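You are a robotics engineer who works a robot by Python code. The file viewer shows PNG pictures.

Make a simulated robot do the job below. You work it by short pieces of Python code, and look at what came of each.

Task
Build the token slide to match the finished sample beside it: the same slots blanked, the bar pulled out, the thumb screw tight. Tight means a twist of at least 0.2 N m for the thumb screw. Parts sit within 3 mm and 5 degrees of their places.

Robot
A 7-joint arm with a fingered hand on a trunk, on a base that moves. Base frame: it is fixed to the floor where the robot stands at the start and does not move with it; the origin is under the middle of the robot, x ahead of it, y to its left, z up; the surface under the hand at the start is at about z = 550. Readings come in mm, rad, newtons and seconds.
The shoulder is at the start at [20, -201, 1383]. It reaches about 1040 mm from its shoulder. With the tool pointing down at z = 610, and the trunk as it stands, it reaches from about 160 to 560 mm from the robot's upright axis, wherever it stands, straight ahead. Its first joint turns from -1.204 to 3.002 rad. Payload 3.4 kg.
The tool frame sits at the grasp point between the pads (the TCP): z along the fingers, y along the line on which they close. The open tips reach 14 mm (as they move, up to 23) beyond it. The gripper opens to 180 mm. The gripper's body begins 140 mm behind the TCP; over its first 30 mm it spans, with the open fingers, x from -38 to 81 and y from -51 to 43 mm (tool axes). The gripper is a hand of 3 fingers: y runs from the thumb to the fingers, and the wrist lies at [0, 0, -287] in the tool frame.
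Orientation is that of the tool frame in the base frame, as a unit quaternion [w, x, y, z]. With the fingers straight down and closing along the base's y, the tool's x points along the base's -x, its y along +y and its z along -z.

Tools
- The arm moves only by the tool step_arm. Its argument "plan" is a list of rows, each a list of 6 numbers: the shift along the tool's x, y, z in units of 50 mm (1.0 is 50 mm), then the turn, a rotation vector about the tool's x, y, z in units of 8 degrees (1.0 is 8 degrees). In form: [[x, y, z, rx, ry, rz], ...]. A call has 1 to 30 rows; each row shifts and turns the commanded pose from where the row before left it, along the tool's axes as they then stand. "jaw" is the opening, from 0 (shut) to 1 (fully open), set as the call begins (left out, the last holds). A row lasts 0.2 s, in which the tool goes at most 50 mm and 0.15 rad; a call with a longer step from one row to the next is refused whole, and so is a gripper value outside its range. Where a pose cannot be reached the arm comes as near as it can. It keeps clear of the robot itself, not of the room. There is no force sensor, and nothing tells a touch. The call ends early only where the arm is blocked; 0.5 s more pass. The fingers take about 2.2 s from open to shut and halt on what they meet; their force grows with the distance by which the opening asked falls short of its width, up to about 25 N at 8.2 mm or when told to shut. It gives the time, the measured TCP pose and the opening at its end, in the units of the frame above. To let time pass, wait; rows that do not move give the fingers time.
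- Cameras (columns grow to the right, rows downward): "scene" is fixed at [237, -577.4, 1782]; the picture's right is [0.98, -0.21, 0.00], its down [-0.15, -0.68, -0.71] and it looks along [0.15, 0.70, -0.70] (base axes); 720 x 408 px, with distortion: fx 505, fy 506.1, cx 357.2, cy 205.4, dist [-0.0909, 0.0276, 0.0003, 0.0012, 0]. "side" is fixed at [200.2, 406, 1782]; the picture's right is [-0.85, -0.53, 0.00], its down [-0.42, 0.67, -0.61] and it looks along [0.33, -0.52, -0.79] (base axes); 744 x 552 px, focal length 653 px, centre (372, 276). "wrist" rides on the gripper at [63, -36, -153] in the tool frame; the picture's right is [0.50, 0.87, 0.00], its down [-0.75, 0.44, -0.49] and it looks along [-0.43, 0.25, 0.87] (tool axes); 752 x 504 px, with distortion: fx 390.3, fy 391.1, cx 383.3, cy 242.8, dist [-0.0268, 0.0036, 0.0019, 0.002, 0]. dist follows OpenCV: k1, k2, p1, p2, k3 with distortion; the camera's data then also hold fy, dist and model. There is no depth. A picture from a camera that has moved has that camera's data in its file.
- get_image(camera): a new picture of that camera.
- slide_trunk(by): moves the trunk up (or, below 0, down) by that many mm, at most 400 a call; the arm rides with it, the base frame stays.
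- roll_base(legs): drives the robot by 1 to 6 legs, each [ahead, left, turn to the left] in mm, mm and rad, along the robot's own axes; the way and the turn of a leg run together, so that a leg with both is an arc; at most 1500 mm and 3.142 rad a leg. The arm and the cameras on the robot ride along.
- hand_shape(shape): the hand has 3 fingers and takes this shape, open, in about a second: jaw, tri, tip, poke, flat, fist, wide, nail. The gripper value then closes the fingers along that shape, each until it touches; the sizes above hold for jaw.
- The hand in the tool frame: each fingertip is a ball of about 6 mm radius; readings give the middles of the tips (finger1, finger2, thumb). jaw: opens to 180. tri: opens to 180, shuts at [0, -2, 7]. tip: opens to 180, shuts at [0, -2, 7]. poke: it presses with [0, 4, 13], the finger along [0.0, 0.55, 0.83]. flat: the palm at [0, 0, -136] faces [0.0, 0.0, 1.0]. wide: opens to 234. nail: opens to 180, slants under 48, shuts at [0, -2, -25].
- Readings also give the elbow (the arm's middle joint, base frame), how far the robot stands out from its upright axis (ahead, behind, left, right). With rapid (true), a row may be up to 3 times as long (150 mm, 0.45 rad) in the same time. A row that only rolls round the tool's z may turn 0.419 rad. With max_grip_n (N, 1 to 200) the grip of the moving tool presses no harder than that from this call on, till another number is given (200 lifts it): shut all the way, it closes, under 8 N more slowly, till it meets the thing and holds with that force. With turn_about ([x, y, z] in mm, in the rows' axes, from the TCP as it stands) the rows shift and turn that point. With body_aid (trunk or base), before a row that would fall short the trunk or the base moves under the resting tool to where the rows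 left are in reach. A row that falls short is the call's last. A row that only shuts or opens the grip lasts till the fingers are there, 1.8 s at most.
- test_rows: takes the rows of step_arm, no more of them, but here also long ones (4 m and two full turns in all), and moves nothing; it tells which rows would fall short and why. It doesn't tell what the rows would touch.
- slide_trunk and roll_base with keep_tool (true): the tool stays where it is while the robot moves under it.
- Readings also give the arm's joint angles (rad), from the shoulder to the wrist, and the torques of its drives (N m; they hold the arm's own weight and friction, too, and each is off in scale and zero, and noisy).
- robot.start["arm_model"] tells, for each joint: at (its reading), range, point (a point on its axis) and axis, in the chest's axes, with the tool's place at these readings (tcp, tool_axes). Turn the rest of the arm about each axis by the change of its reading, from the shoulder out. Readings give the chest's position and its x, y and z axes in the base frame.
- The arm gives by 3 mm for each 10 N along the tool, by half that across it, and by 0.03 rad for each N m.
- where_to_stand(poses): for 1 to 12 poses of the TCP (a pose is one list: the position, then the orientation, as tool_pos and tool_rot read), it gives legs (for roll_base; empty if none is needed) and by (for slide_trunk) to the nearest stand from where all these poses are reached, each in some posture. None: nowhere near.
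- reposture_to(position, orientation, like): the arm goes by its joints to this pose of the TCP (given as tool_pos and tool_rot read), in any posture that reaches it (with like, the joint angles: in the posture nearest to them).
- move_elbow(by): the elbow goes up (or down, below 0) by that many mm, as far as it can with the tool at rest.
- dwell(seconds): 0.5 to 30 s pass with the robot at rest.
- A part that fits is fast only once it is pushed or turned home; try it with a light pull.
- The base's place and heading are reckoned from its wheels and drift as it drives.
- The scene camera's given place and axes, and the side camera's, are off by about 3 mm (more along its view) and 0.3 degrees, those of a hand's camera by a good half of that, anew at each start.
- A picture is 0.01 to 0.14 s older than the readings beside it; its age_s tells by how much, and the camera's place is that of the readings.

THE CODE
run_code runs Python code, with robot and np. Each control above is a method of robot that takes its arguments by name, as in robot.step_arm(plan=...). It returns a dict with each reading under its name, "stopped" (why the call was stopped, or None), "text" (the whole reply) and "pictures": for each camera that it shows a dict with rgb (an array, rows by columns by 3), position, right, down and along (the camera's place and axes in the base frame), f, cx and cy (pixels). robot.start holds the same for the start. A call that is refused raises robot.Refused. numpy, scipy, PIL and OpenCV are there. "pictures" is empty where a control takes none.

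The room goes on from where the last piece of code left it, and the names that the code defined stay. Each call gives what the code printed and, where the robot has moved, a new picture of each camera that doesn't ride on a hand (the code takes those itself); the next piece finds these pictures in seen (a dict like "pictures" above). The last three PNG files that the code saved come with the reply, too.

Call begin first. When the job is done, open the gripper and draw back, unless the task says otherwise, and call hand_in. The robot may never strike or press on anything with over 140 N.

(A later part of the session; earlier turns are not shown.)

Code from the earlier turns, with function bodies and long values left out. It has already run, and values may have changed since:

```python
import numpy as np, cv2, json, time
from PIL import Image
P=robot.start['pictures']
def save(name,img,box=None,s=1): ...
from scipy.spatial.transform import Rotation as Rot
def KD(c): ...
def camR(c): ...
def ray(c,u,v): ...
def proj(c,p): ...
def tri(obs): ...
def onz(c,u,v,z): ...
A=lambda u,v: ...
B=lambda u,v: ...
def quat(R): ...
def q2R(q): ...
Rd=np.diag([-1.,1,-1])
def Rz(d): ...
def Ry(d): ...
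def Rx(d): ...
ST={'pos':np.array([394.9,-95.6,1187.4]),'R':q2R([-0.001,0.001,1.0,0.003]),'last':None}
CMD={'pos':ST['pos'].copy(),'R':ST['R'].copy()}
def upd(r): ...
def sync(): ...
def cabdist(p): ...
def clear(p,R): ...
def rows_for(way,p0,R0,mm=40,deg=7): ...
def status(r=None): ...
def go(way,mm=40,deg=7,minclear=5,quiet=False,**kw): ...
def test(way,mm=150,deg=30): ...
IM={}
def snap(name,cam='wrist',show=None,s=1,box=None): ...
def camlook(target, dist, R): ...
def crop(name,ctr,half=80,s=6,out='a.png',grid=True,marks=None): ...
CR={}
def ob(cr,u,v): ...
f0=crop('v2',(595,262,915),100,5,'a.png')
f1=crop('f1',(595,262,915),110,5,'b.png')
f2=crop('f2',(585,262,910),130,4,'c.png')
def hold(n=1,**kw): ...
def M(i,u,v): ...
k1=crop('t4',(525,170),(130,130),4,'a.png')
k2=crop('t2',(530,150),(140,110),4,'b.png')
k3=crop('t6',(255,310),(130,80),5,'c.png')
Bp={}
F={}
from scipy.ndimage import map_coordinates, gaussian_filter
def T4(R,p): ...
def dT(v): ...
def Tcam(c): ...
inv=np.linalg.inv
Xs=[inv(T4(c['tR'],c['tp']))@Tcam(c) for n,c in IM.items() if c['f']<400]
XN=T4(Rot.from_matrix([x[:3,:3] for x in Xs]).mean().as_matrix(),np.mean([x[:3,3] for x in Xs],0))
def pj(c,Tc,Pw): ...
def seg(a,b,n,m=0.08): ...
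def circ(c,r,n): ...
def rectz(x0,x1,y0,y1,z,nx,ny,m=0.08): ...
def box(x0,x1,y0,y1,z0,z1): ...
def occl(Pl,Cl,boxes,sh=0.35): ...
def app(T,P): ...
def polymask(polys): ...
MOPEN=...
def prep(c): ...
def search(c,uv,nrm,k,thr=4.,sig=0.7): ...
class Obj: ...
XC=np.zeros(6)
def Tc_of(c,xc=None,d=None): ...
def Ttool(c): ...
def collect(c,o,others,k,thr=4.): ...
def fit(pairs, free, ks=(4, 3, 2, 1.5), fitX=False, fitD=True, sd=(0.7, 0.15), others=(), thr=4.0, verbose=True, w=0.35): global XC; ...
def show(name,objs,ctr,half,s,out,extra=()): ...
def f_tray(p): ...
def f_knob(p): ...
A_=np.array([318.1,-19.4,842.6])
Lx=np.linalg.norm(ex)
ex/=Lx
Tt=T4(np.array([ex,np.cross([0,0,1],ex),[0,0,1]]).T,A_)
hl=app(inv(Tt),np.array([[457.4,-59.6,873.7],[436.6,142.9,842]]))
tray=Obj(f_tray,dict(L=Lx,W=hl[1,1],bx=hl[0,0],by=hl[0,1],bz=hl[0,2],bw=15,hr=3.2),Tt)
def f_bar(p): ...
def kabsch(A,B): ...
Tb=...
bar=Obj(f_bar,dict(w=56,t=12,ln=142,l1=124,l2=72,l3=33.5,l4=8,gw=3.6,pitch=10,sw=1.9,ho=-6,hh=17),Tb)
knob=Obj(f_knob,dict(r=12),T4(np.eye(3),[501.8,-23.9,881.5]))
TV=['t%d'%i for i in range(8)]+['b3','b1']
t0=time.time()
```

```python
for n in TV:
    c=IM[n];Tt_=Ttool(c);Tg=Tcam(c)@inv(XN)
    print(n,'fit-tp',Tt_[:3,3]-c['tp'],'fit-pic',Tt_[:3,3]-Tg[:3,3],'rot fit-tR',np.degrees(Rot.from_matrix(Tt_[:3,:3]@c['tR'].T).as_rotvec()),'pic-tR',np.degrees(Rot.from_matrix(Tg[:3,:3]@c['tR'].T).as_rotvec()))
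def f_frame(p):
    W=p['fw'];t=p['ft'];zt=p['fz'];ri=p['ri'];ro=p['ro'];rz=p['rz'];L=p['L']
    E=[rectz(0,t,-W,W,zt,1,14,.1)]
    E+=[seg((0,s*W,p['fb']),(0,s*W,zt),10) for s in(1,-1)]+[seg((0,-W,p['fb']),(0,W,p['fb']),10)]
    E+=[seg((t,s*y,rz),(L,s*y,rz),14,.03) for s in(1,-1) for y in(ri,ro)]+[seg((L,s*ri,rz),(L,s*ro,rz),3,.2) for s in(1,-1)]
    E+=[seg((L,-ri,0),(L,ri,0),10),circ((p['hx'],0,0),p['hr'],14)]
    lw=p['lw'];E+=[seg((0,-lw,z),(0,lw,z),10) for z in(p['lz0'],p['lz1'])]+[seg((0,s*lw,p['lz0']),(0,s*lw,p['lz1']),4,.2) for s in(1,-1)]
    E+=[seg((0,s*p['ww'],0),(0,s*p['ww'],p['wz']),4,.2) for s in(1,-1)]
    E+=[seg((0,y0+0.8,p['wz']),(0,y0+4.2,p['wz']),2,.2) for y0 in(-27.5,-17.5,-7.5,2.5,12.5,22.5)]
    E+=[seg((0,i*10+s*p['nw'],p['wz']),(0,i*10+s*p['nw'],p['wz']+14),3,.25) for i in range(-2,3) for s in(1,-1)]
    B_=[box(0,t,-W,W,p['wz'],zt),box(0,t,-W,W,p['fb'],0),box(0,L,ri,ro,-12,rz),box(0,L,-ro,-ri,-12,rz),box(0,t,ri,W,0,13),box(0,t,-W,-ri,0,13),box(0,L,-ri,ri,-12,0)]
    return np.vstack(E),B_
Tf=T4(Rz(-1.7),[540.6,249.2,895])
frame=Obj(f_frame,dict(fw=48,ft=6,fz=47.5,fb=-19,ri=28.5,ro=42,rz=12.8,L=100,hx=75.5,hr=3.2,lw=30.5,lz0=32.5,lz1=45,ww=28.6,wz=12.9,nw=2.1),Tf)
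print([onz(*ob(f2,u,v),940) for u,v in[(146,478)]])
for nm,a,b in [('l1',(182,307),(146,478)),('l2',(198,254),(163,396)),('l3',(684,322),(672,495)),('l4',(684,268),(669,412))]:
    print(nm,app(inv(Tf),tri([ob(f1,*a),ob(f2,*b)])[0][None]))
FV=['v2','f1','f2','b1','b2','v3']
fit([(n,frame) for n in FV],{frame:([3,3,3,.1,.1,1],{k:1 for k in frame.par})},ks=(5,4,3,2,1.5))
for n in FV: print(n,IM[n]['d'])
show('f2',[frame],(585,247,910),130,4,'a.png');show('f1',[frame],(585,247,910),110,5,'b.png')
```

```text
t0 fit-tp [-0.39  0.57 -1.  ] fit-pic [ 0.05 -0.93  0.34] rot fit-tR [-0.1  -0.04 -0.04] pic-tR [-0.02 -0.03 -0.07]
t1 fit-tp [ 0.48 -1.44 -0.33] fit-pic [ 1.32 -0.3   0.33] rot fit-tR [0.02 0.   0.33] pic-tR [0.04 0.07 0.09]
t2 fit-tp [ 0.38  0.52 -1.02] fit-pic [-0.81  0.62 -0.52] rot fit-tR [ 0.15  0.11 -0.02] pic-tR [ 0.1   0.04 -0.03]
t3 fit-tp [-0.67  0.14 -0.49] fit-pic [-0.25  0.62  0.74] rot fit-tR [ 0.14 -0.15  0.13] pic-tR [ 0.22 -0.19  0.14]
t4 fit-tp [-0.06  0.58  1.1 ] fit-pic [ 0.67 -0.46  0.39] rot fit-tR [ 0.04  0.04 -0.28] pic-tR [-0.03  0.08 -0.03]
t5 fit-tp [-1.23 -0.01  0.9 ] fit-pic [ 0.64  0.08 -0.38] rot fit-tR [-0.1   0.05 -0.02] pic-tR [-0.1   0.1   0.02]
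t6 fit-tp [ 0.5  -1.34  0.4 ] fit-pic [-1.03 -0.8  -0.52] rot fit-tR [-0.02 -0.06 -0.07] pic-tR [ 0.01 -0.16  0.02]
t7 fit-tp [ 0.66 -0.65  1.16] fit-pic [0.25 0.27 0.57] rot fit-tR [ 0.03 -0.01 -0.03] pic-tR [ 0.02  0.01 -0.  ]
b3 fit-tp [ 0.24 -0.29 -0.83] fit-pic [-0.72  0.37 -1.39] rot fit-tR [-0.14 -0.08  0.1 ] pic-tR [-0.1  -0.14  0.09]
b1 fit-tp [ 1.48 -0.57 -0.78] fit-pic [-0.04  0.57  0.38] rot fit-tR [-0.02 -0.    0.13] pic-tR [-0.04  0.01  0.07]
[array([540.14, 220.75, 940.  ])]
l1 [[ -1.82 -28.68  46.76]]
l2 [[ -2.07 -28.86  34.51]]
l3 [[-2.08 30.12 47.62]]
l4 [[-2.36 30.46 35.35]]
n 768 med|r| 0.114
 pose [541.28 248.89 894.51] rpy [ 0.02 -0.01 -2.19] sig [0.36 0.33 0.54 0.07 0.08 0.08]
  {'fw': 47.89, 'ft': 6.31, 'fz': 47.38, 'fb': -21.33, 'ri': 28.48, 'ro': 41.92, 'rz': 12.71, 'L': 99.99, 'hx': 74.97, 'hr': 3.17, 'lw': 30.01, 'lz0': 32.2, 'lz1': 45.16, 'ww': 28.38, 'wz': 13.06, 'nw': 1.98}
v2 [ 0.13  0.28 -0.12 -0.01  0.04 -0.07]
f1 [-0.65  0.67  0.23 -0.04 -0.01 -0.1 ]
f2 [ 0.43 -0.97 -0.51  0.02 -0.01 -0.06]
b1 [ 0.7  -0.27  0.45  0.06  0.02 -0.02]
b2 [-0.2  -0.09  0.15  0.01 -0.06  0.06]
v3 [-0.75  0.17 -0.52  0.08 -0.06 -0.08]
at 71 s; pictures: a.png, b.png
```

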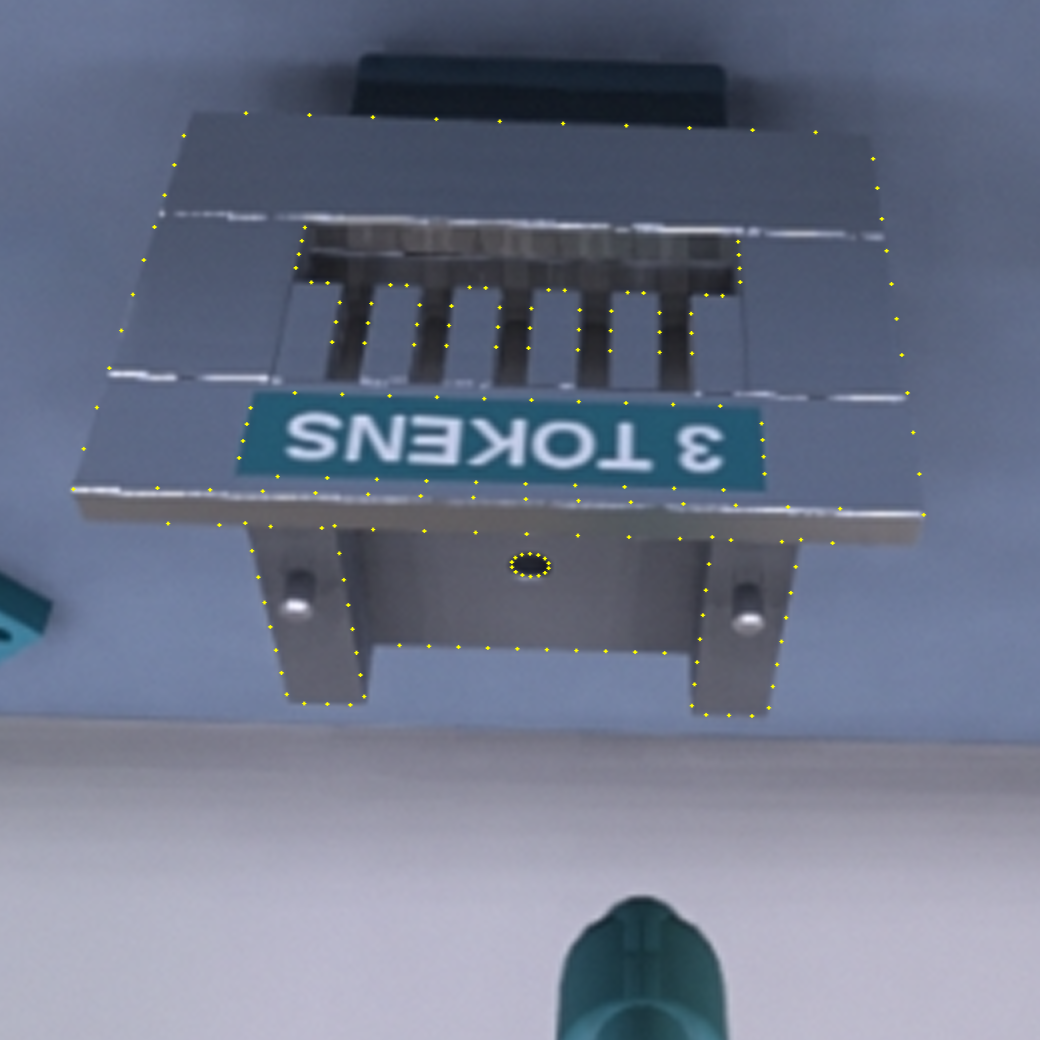

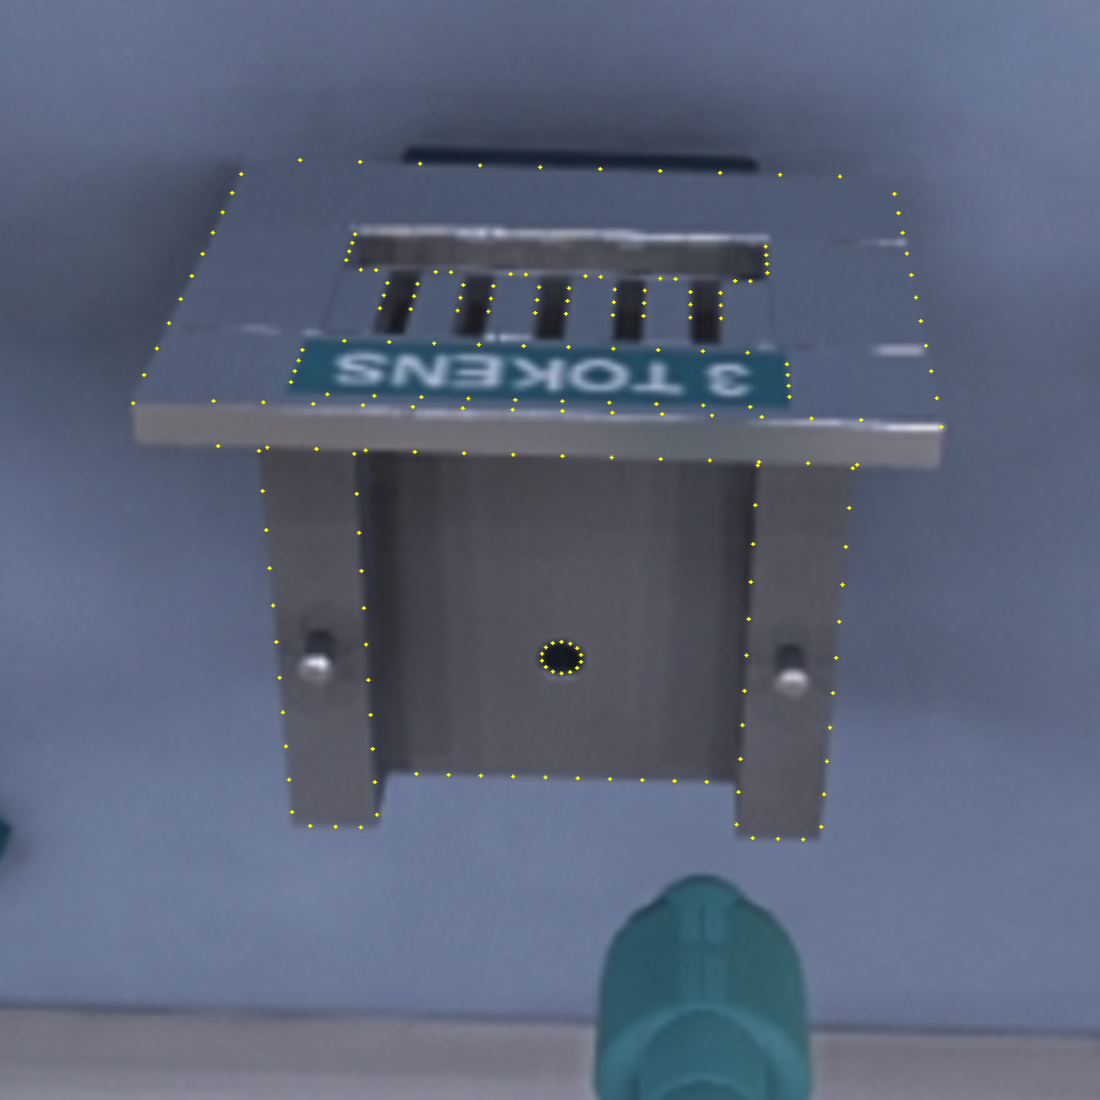

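```python
def f_blank(p):
    a=p['l']/2;b=p['t']/2;h=p['h']
    E=[rectz(-a,a,-b,b,0,8,1,.12)[:16],seg((-a,-b,0),(-a,b,0),1,.5),seg((a,-b,0),(a,b,0),1,.5)]+[seg((s*a,u*b,0),(s*a,u*b,-p['v']),5,.12) for s in(1,-1) for u in(1,-1)]
    return np.vstack(E),[box(-a,a,-b,b,-h,0)]
def triC(obs):
    A=np.zeros((3,3));b=np.zeros(3)
    for c,u,v in obs:
        Tc=Tc_of(c);K,D=KD(c);p=cv2.undistortPoints(np.array([[[u,v]]],float),K,D)[0,0]
        d=Tc[:3,:3]@np.r_[p,1];d/=np.linalg.norm(d);Mm=np.eye(3)-np.outer(d,d);A+=Mm;b+=Mm@Tc[:3,3]
    p=np.linalg.solve(A,b);return p,[np.round(pj(c,Tc_of(c),p[None])[0]-[u,v],1) for c,u,v in obs]
ca=CR['a.png'];g4=('t4',180,60,3);g6=('t6',120,10,3)
e1=triC([ob(g4,175,517),ob(g6,1240,545)]);e2=triC([ob(g4,235,601),ob(g6,1153,483)]);e3=triC([ob(g4,337,448),ob(g6,1100,688)]);e4=triC([ob(g4,393,538),ob(g6,1016,630)])
print(e1,e2,e3,e4,sep='\n')
blanks=[]
for a,b in((e1,e2),(e3,e4)):
    d=b[0]-a[0];blanks.append(Obj(f_blank,dict(l=24,t=3,h=22,v=13),T4(Rz(np.degrees(np.arctan2(d[1],d[0]))),(a[0]+b[0])/2)))
for b in blanks: fit([(n,b) for n in TV[:9]],{b:([1,1,1,3,1,2],dict(l=1,t=.5))},ks=(2,1.5,1.2),fitD=False)
print('rack',[app(inv(tray.T),triC([ob(g4,*a),ob(g6,*b)])[0][None]) for a,b in[((414,355),(1050,727)),((488,494),(932,645)),((120,492),(1293,470))]])
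def f_knob(p):
    E=[circ((0,0,0),p['r'],30),circ((0,0,-p['h']),p['r'],30)]
    return np.vstack(E),[box(-9,9,-9,9,-p['h'],0),box(-12,12,-5,5,-p['h'],0),box(-5,5,-12,12,-p['h'],0)]
print('screw tip',triC([ob(g4,716,769),M(0,258,237),M(2,370,634),M(1,916,252)]))
knob.fn=f_knob;knob.par=dict(r=13.3,h=12);knob.T[2,3]=884
fit([(n,knob) for n in TV[:9]],{knob:([2,2,2,.3,.3,.01],dict(r=1,h=2))},ks=(3,2,1.5),fitD=False)
show('t4',blanks+[knob],(345,260),(150,120),5,'a.png');show('t7',blanks+[knob],(430,190),(130,120),5,'b.png')
```

```text
(array([352.24,  -7.71, 867.29]), [array([-0.8, -0.1]), array([-0.8,  0.1])])
(array([371.16, -20.77, 867.62]), [array([-0.1, -0. ]), array([-0.2,  0. ])])
(array([376.1 ,  24.38, 867.76]), [array([-0.3, -0.1]), array([-0.3,  0.1])])
(array([394.9 ,  10.78, 867.46]), [array([-0.1, -0. ]), array([-0.1,  0. ])])
n 288 med|r| 0.198
 pose [361.85 -14.59 867.65] rpy [  0.01  -0.29 -35.93] sig [0.08 0.04 0.12 0.6  0.56 0.25]
  {'l': 23.86, 't': 2.35}
n 283 med|r| 0.168
 pose [385.61  17.86 867.77] rpy [  0.06   0.04 -36.27] sig [0.08 0.04 0.11 0.65 0.56 0.28]
  {'l': 23.65, 't': 2.5}
rack [array([[14.14, 88.62,  6.86]]), array([[49.66, 88.11,  6.9 ]]), array([[15.19, 12.92,  7.28]])]
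screw tip (array([499.69, -21.95, 846.46]), [array([ 1.3, -0.4]), array([-0.6,  0.1]), array([-1.1, -0. ]), array([-0.2,  0.3])])
n 400 med|r| 0.248
 pose [500.4  -23.96 886.91] rpy [0.16 0.18 0.  ] sig [0.06 0.05 0.09 0.24 0.24 0.01]
  {'r': 13.12, 'h': 12.5}
at 71 s; pictures: a.png, b.png
```

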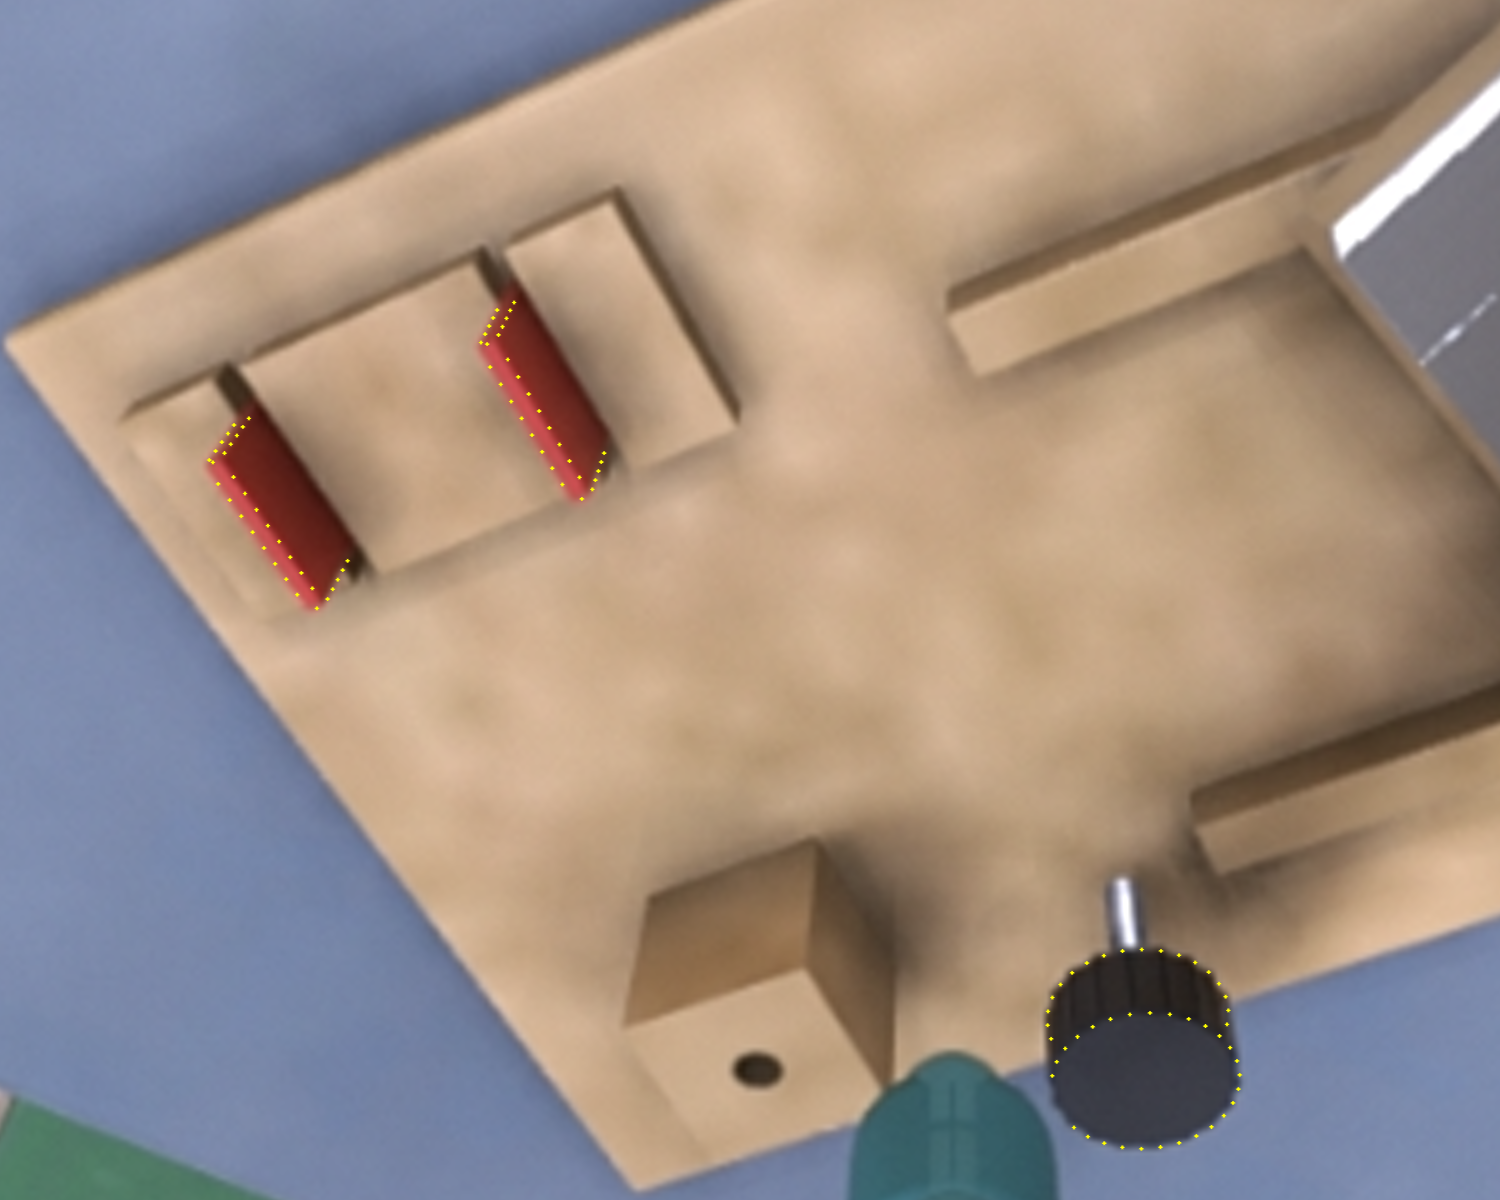

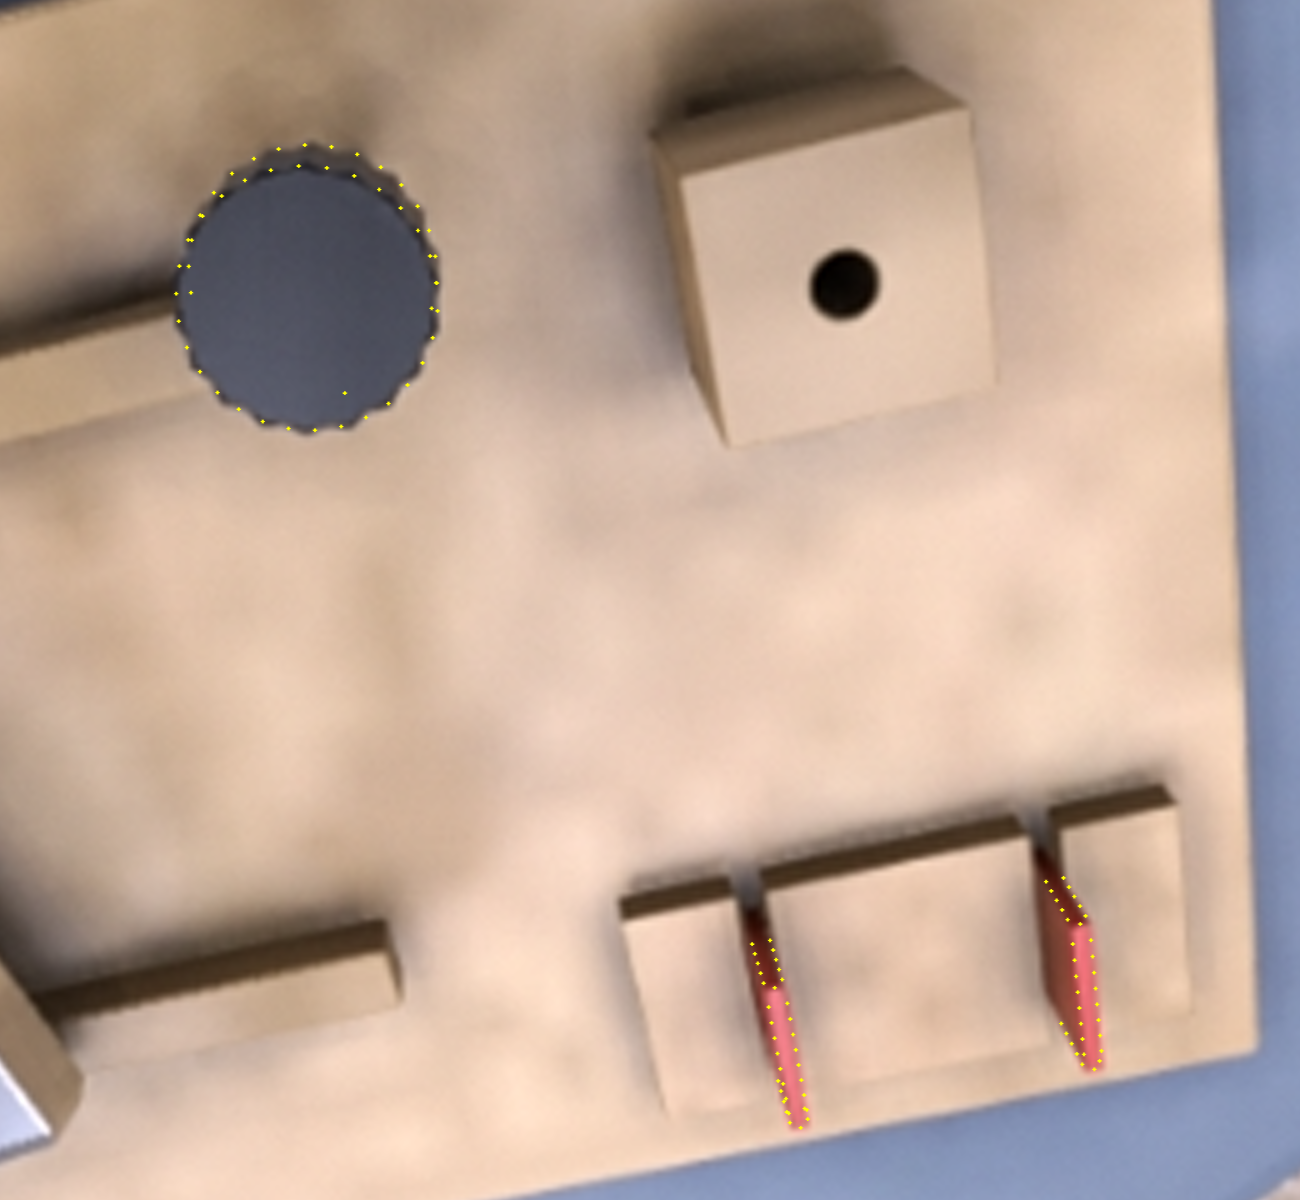

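```python
def f_cover(p):
    a=p['a']/2;b=p['b']/2;t=p['t']
    E=[rectz(-a,a,-b,b,0,8,16),rectz(-a,a,-b,b,-t,8,16),circ((p['cx'],0,0),p['cr'],12)]+[circ((p['px'],s*p['py'],0),p['pr'],12) for s in(1,-1)]
    E+=[seg((s*a,u*b,0),(s*a,u*b,-t),2,.3) for s in(1,-1) for u in(1,-1)]
    return np.vstack(E),[box(-a,a,-b,b,-t,0)]
def oz(c,u,v,z):
    Tc=Tc_of(c);K,D=KD(c);p=cv2.undistortPoints(np.array([[[u,v]]],float),K,D)[0,0];d=Tc[:3,:3]@np.r_[p,1]
    return Tc[:3,3]+d*(z-Tc[2,3])/d[2]
hs=[triC([(IM['b2'],a[0]/1.6,a[1]/1.6),(IM['v2'],b[0]/1.6,b[1]/1.6),(IM['b3'],c[0]/1.6,c[1]/1.6)]) for a,b,c in[((570,350),(225,304),(724,687)),((601,413),(231,362),(738,721)),((669,445),(274,410),(783,740))]]
print(hs)
Tcv=kabsch([(-12,-35,0),(0,0,0),(-12,35,0),(-12,0,10)],[h[0] for h in hs]+[(hs[0][0]+hs[2][0])/2+[0,0,10]])
yaw=Rot.from_matrix(Tcv[:3,:3]).as_euler('xyz',degrees=True)[2]
cover=Obj(f_cover,dict(a=40,b=84,t=10,cx=0,cr=3.4,px=-12,py=35,pr=2.9),T4(Rz(yaw),Tcv[:3,3]))
sframe=Obj(f_frame,frame.par,T4(Rz(-2.19),[549.3,470.3,895]))
fit([(n,sframe) for n in['v3','v4','v5','v2']],{sframe:([3,3,3,.01,.01,.5],{})},ks=(4,3,2,1.5))
scover=Obj(f_cover,cover.par,sframe.T@T4(np.eye(3),[75,0,22.7]));sbar=Obj(f_bar,bar.par,sframe.T@T4(np.eye(3),[-44,0,12]));sknob=Obj(f_knob,knob.par,sframe.T@T4(np.eye(3),[75,0,35]))
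sbl=[Obj(f_blank,blanks[0].par,sframe.T@T4(np.eye(3),[-23.5,y,25.5])) for y in(-20,10)]
so=[sframe,scover,sbar,sknob]+sbl
fit([(n,o) for n in['v3','v4','v5','v2'] for o in so],{sframe:([1,1,1,.01,.01,.5],{}),scover:([2,2,2,.1,.1,1],dict(a=1,b=1,t=1,px=1,py=1,pr=.5)),sbar:([2,1,1,.1,.1,1],{}),sknob:([1,1,1,.1,.1,.01],{}),sbl[0]:([1,1,1,3,.3,1],{}),sbl[1]:([1,1,1,3,.3,1],{})},ks=(3,2,1.5))
for o in so: print((inv(sframe.T)@o.T)[:3,3])
cover.par=dict(scover.par)
fit([(n,cover) for n in['b1','b2','b3','v2','t0','t5','t1']],{cover:([3,3,3,.1,.1,2],dict(cx=.5,cr=.5,t=.5))},ks=(4,3,2,1.5),fitD=False,others=[bar])
show('v4',so,(570,470,915),125,4,'a.png');show('b2',[cover],cover.T[:3,3],70,6,'b.png')
print('pins',[app(inv(frame.T),triC([ob(f0,*a),ob(f1,*b),ob(f2,*c)])[0][None]) for a,b,c in[((194,390),(211,580),(205,606)),((577,584),(687,593),(656,621))]])
```

```text
[(array([648.68,  72.69, 849.21]), [array([ 0.3, -0.2]), array([-0.7,  0.3]), array([ 0.2, -0.4])]), (array([683.99,  84.52, 848.82]), [array([ 0.2, -0.2]), array([-0.3,  0.1]), array([ 0. , -0.1])]), (array([704.22, 115.7 , 848.93]), [array([ 0.5, -0.2]), array([-0.5,  0.2]), array([-0.1, -0.2])])]
n 539 med|r| 0.241
 pose [549.84 469.45 894.9 ] rpy [ 0.   -0.   -2.26] sig [0.41 0.39 0.44 0.01 0.01 0.11]
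n 1439 med|r| 0.17
 pose [549.82 469.46 894.72] rpy [ 0.   -0.   -2.32] sig [0.31 0.29 0.31 0.01 0.01 0.11]
 pose [624.92 466.58 917.5 ] rpy [ 0.06 -0.01 -2.4 ] sig [0.38 0.32 0.36 0.09 0.1  0.15]
  {'a': 39.79, 'b': 84.02, 't': 9.9, 'px': -11.81, 'py': 35.14, 'pr': 2.76}
 pose [506.3  471.22 906.82] rpy [-0.01 -0.   -2.2 ] sig [0.31 0.3  0.34 0.1  0.09 0.13]
 pose [625.14 466.51 930.63] rpy [-0.01  0.02 -2.26] sig [0.37 0.32 0.36 0.1  0.1  0.01]
 pose [525.82 450.33 920.09] rpy [ 0.26 -0.02 -2.37] sig [0.32 0.29 0.35 0.92 0.29 0.36]
 pose [527.21 480.43 920.01] rpy [-0.24 -0.02 -1.95] sig [0.33 0.29 0.37 0.84 0.29 0.37]
[-0. -0.  0.]
[75.15  0.17 22.77]
[-43.56  -0.01  12.1 ]
[75.38  0.1  35.91]
[-23.2  -20.09  25.37]
[-23.04  10.04  25.29]
n 626 med|r| 0.206
 pose [683.96  84.37 849.12] rpy [ -0.04   0.01 -52.24] sig [0.1  0.13 0.14 0.07 0.09 0.11]
  {'cx': 0.1, 'cr': 3.27, 't': 9.5}
pins [array([[ 63.29, -35.16,  17.36]]), array([[63.23, 34.97, 17.66]])]
at 71 s; pictures: a.png, b.png
```

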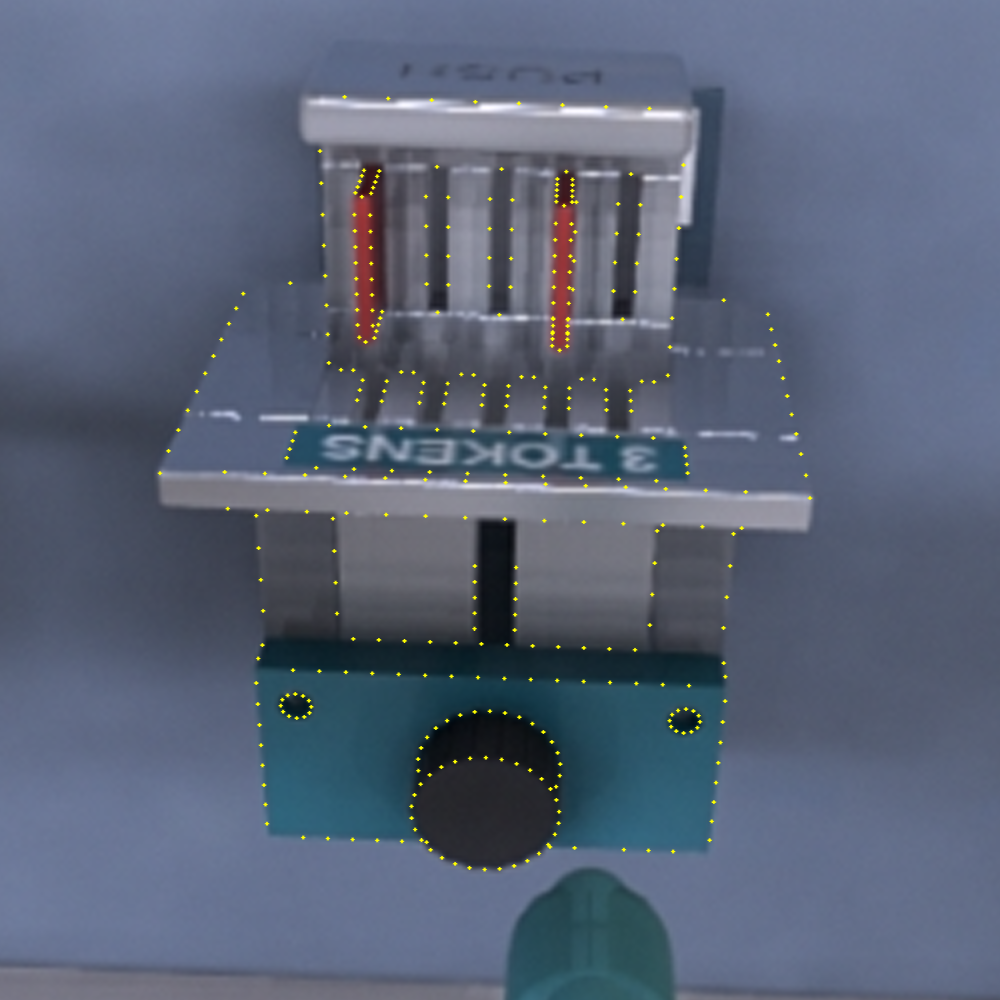

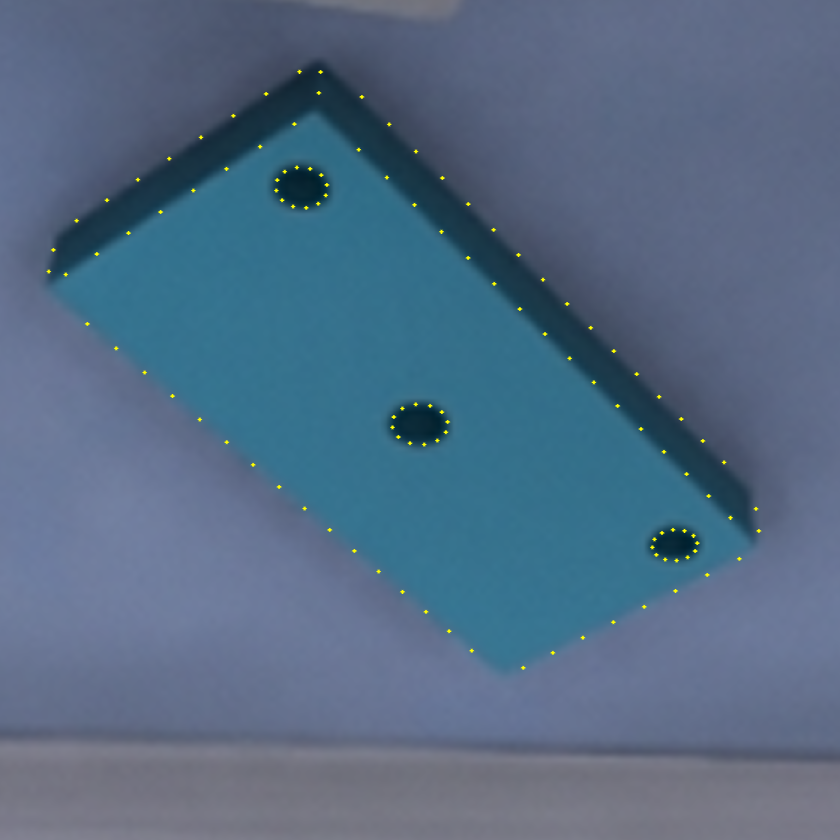

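```python
IM['sc0']=dict(P['scene']);IM['sd0']=dict(P['side'])
Tfix=T4(np.eye(3),[-5.5,-17.5,-5.5])
for n in('sc0','sd0'):
    c=IM[n];D_=inv(Tcam(c))@Tfix@Tcam(c);c['d']=np.r_[D_[:3,3],0,0,0]
    obs_=[tray,bar,cover,frame,knob]+blanks+([scover,sframe,sknob] if n=='sc0' else [])
    fit([(n,o) for o in obs_],{},ks=(3,2,1.5,1),sd=(25,.5));print(c['d'])
DFIX={'scene':IM['sc0']['d'].copy(),'side':IM['sd0']['d'].copy()}
go(((420,60,1010),Rz(-30)@Rd),deg=8)
R=Ry(-50)@Rz(-30)@Rd
test([((470,150,1020),R),((500,200,1100),R)])
q1=crop('sc0',(512,160),30,10,'a.png');q2=crop('sd0',(225,205),30,10,'b.png')
```

```text
n 821 med|r| 0.23
[ -0.17  11.31 -12.51  -0.25  -0.12   0.15]
n 646 med|r| 0.296
[ 9.13 -5.86 10.09  0.02  0.28  0.16]
t 75.0 pos [ 420.7   60.1 1008.4] err [ 0.7  0.1 -1.6] rerr [-0.11  0.03 -0.02] w 179.2 q [1.058, 1.286, -1.269, 2.293, 1.33, -1.524, -0.056] stop None
3 clear 210.9 would fall short: row 3 (row 3: the arm would meet the robot's body; short by 74.0 mm and 0.0 rad; another posture of the arm reaches the last pose; with body_aid the robot looks for a place from which the rows are in reach)
fingertips at the last pose, as now bent (base frame): [[474.0, 283.0, 1057.0], [567.0, 201.0, 1167.0], [475.0, 117.0, 1057.0]]
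at 75 s; pictures: scene, side, a.png, b.png
```

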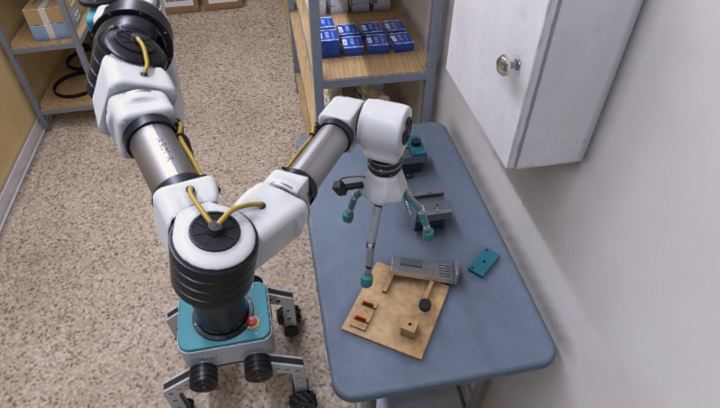

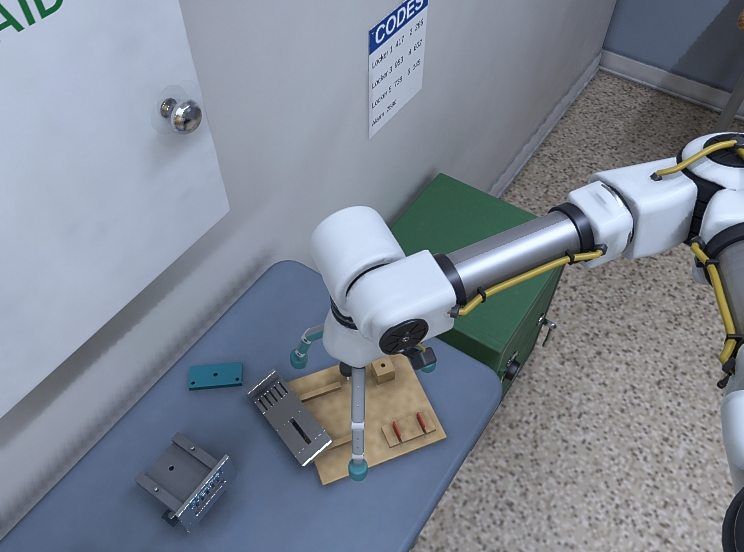

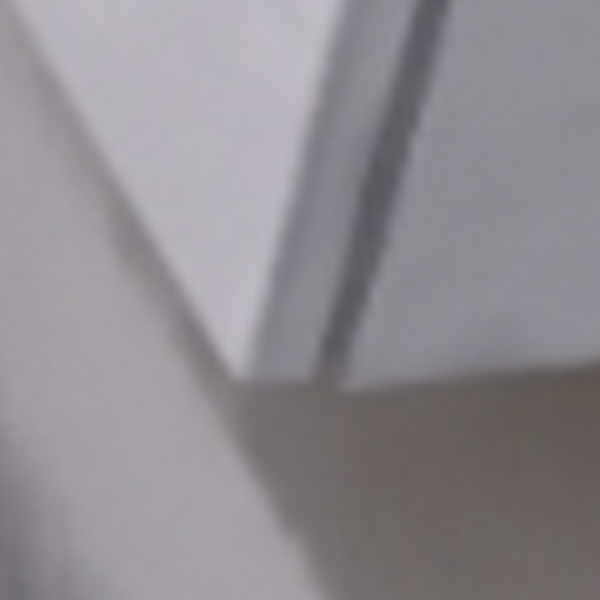

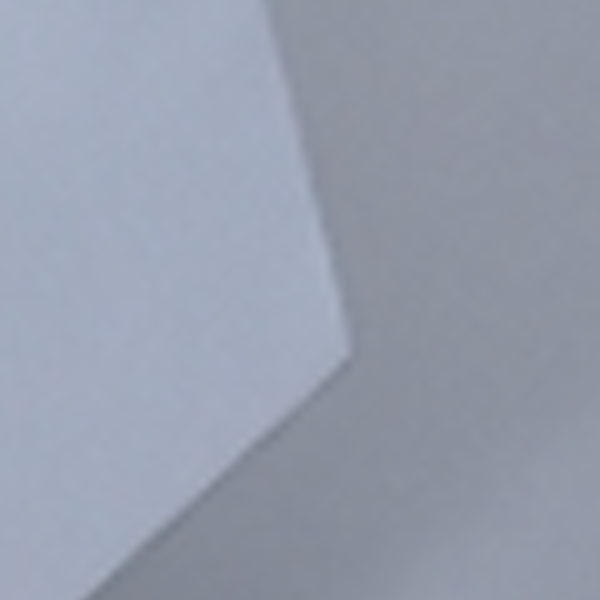

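```python
cc=triC([ob(q1,238,381),ob(q2,352,355)]);print(cc)
zc=cc[0][2]
print(oz(IM['sc0'],446,68,zc),oz(IM['sd0'],0,418,zc),oz(IM['sc0'],582,162,zc),triC([(IM['sc0'],503,65),(IM['sd0'],186,116)]))
R=Ry(-42)@Rz(-30)@Rd
go(((500,60,1030),R));snap('cab1')
go(((510,60,1110),R));snap('cab2')
e=[cc[0]+np.array([0.04,1,0])*t for t in np.arange(0,360,15)]
show('cab1',[],(376,400),(376,104),2,'a.png',extra=e);show('cab2',[],(376,380),(376,124),2,'b.png',extra=e)
```

```text
(array([ 632.84,   18.21, 1201.4 ]), [array([-0.6,  0.4]), array([-0.8, -0.7])])
[ 648.63  374.94 1201.4 ] [ 642.76  346.18 1201.4 ] [ 780.19    4.2  1201.4 ] (array([ 610.24,   62.29, 1382.44]), [array([-0.8,  0.7]), array([-1.2, -1.3])])
t 76.7 pos [ 499.4   61.  1029. ] err [-0.6  1.  -1. ] rerr [-0.02  0.3  -0.01] w 179.2 q [0.747, 1.468, -1.386, 2.431, 0.241, -0.984, 0.363] stop None
t 80.6 pos [ 509.3   61.  1110.3] err [-0.7  1.   0.3] rerr [-0.15  0.22 -0.06] w 179.2 q [0.065, 0.724, -0.07, 2.515, 0.494, -1.669, -0.445] stop None
at 81 s; pictures: scene, side, a.png, b.png
```

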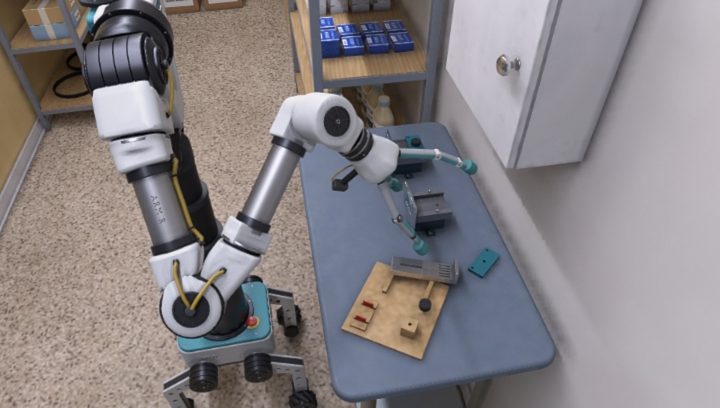

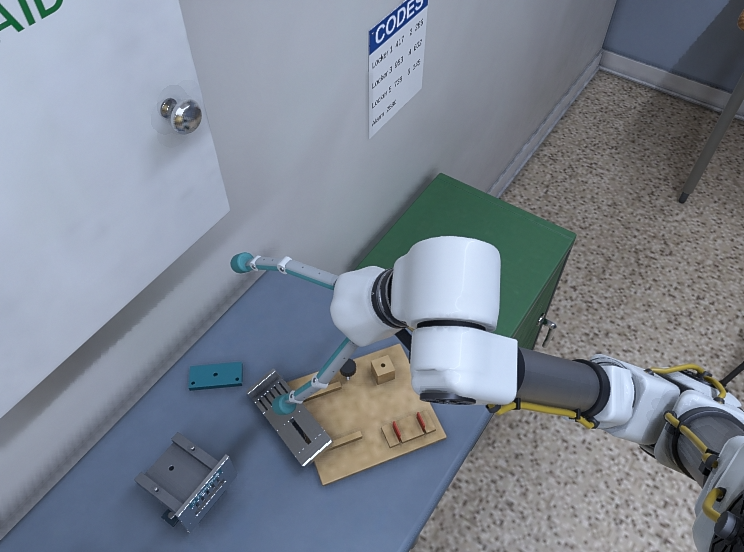

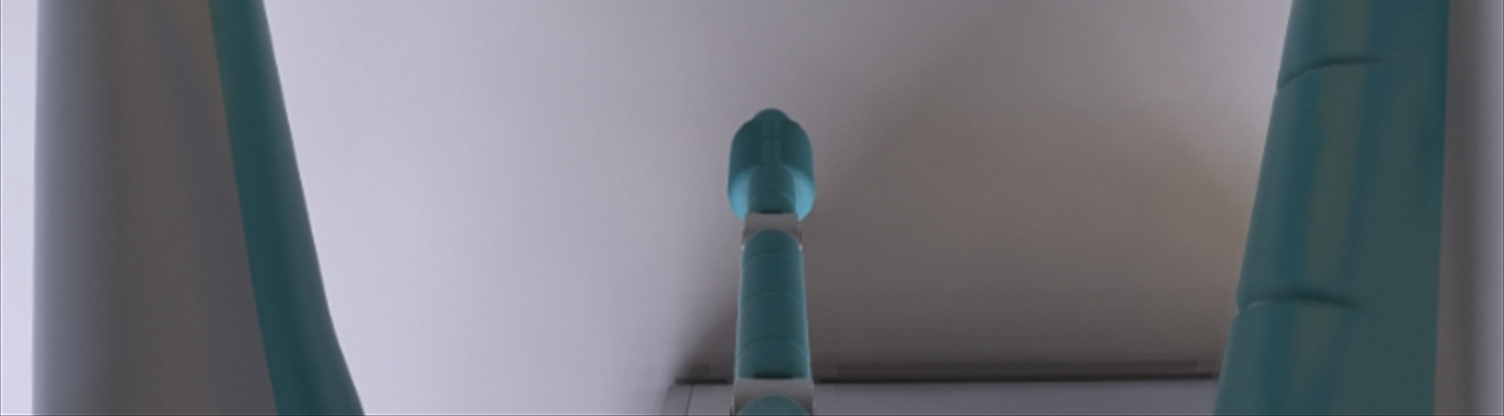

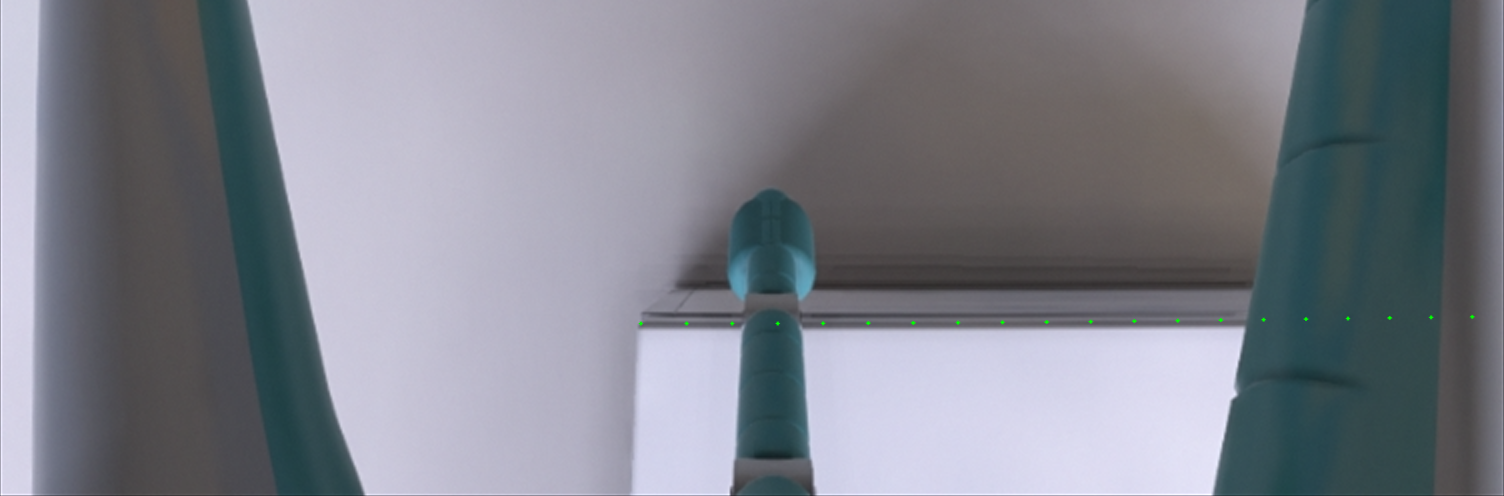

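```python
AM=robot.start['arm_model']
def fk(q,r=None):
    r=r or ST['last'];Tch=T4(np.array(r['chest axes']).T,r['chest position'])
    T=np.eye(4);pts=[];axs=[]
    for i in range(7):
        p=np.array(AM['point'][i]);a=np.array(AM['axis'][i]);a=a/np.linalg.norm(a)
        pts.append(app(Tch@T,p[None])[0]);axs.append((Tch@T)[:3,:3]@a)
        R=Rot.from_rotvec(a*(q[i]-AM['at'][i])).as_matrix();T=T@T4(R,p-R@p)
    return np.array(pts),np.array(axs),Tch@T@T4(np.array(AM['tool_axes']).T,AM['tcp'])
pts,axs,Tt_=fk(ST['last']['joint angles']);print(pts,Tt_[:3,3],ST['pos'],ST['last']['elbow'])
def snapf(name,cam):
    c=snap(name,cam=cam);c['d']=DFIX[cam].copy();return c
def ring(c,a,r,n=40):
    u=np.cross(a,[0.3,0.2,1]);u/=np.linalg.norm(u);v=np.cross(a,u);t=np.arange(n)[:,None]*2*np.pi/n
    return c+r*(np.cos(t)*u+np.sin(t)*v)
W=ST['pos']+ST['R']@[0,0,-287.];a6=axs[5];print(W,a6)
ex=np.vstack([ring(W+a6*s,a6,42) for s in(-85,-40,40)]+[W[None]])
snapf('x1','side');snapf('x2','scene')
show('x1',[],W,110,4,'a.png',extra=ex);show('x2',[],W,70,6,'b.png',extra=ex)
```

```text
[[  17.55  262.19 1384.53]
 [  17.55  187.18 1384.67]
 [  22.98  110.56 1298.51]
 [  67.74  -66.49 1097.97]
 [ 156.79  -13.16 1154.18]
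 [ 316.9    69.55 1328.19]
 [ 353.62   69.11 1287.23]] [ 508.36   67.28 1114.09] [ 509.3   61.  1110.3] [65.8, -65.0, 1096.9]
[ 318.08   61.75 1324.32] [ 0.42 -0.82  0.38]
at 81 s; pictures: a.png, b.png
```

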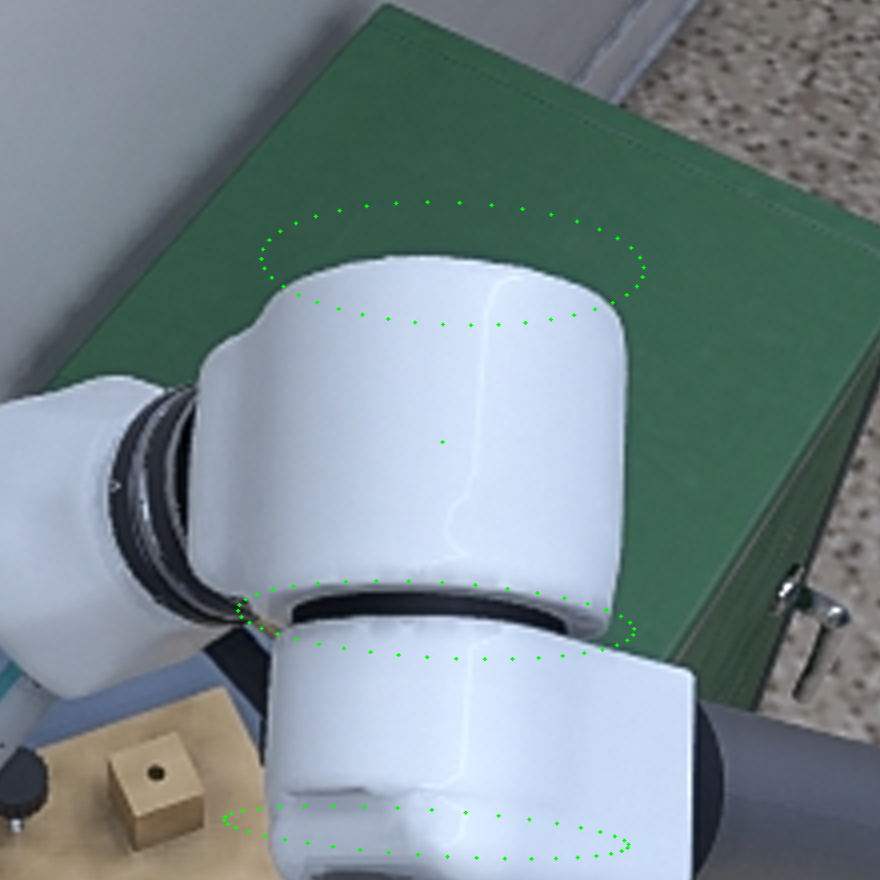

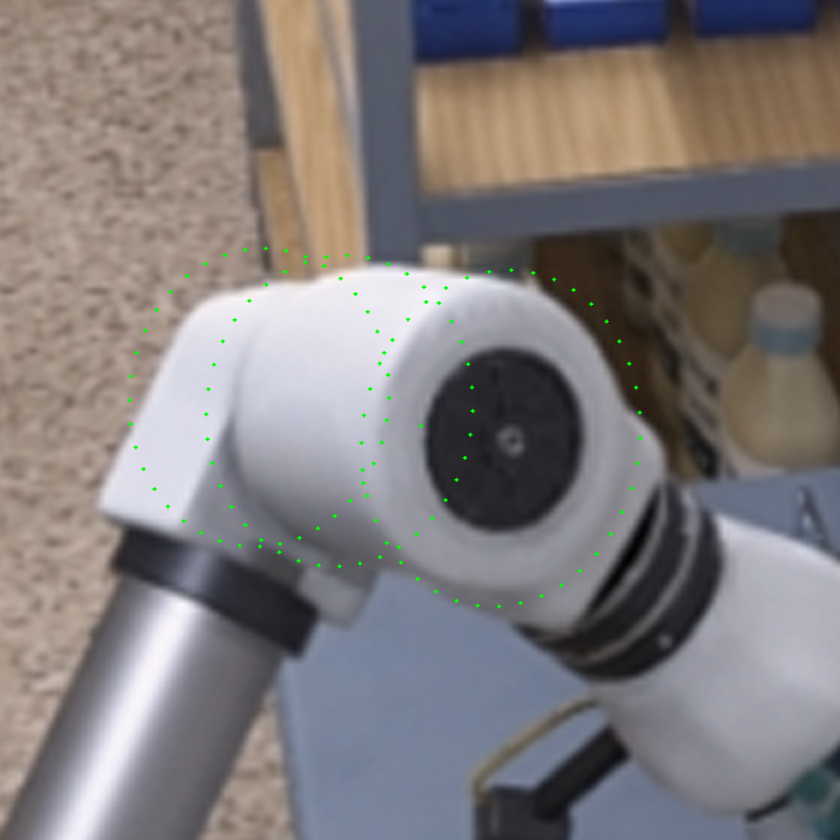

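```python
def cabdist(p):
    xf=632.8+(p[1]-18)*0.04
    d=np.array([max(xf-p[0],0),max(14-p[1],p[1]-385,0),max(1198-p[2],0)])
    return min(np.linalg.norm(d),np.linalg.norm(p-np.array([610,62,1382.]))-22)
def clear(p,R):
    pts=[((0,0,-287),54),((0,0,-240),42),((0,0,-190),42),((0,0,-150),50),((63,-36,-160),28)]
    return min(cabdist(p+R@np.array(q,float))-rad for q,rad in pts)
def status(r=None):
    r=r or ST['last']
    e=ST['pos']-CMD['pos']; er=np.degrees(Rot.from_matrix(ST['R']@CMD['R'].T).as_rotvec())
    print('t',r['t'],'pos',ST['pos'],'err',e,'rerr',er,'w',r['gripper_width'],'q',np.array(r['joint angles']),'elb',np.round(r['elbow']),'stop',r['stopped'])
go(((500,60,1030),Ry(-42)@Rz(-30)@Rd),mm=25)
go(((450,60,1010),Ry(-20)@Rz(-30)@Rd),mm=25,deg=4)
r=robot.move_elbow(by=200);upd(r);status()
go(((420,60,1010),Rz(-30)@Rd),mm=25,deg=4)
```

```text
t 82.0 pos [ 500.6   61.1 1028.5] err [ 0.6  1.1 -1.5] rerr [-0.15  0.22 -0.06] w 179.2 q [-0.14  0.65 -0.09  2.44  0.33 -1.45 -0.51] elb [   3.  -42. 1073.] stop None
t 83.7 pos [ 449.7   60.1 1008.3] err [-0.3  0.1 -1.7] rerr [-0.33  0.05 -0.08] w 179.2 q [ 0.05  0.75 -0.15  2.42  0.67 -1.85 -0.4 ] elb [  64.  -74. 1100.] stop None
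t 85.6 pos [ 449.8   60.  1008.3] err [-0.2  0.  -1.7] rerr [-0.33  0.05 -0.08] w 179.2 q [ 0.45  1.35 -0.81  2.44  0.86 -1.34  0.02] elb [  83. -185. 1296.] stop None
t 87.1 pos [ 418.7   60.4 1009.5] err [-1.3  0.4 -0.5] rerr [-0.39 -0.13 -0.13] w 179.2 q [ 0.67  1.2  -0.82  2.29  1.27 -1.68 -0.09] elb [ 134. -167. 1269.] stop None
at 87 s; pictures: scene, side
```

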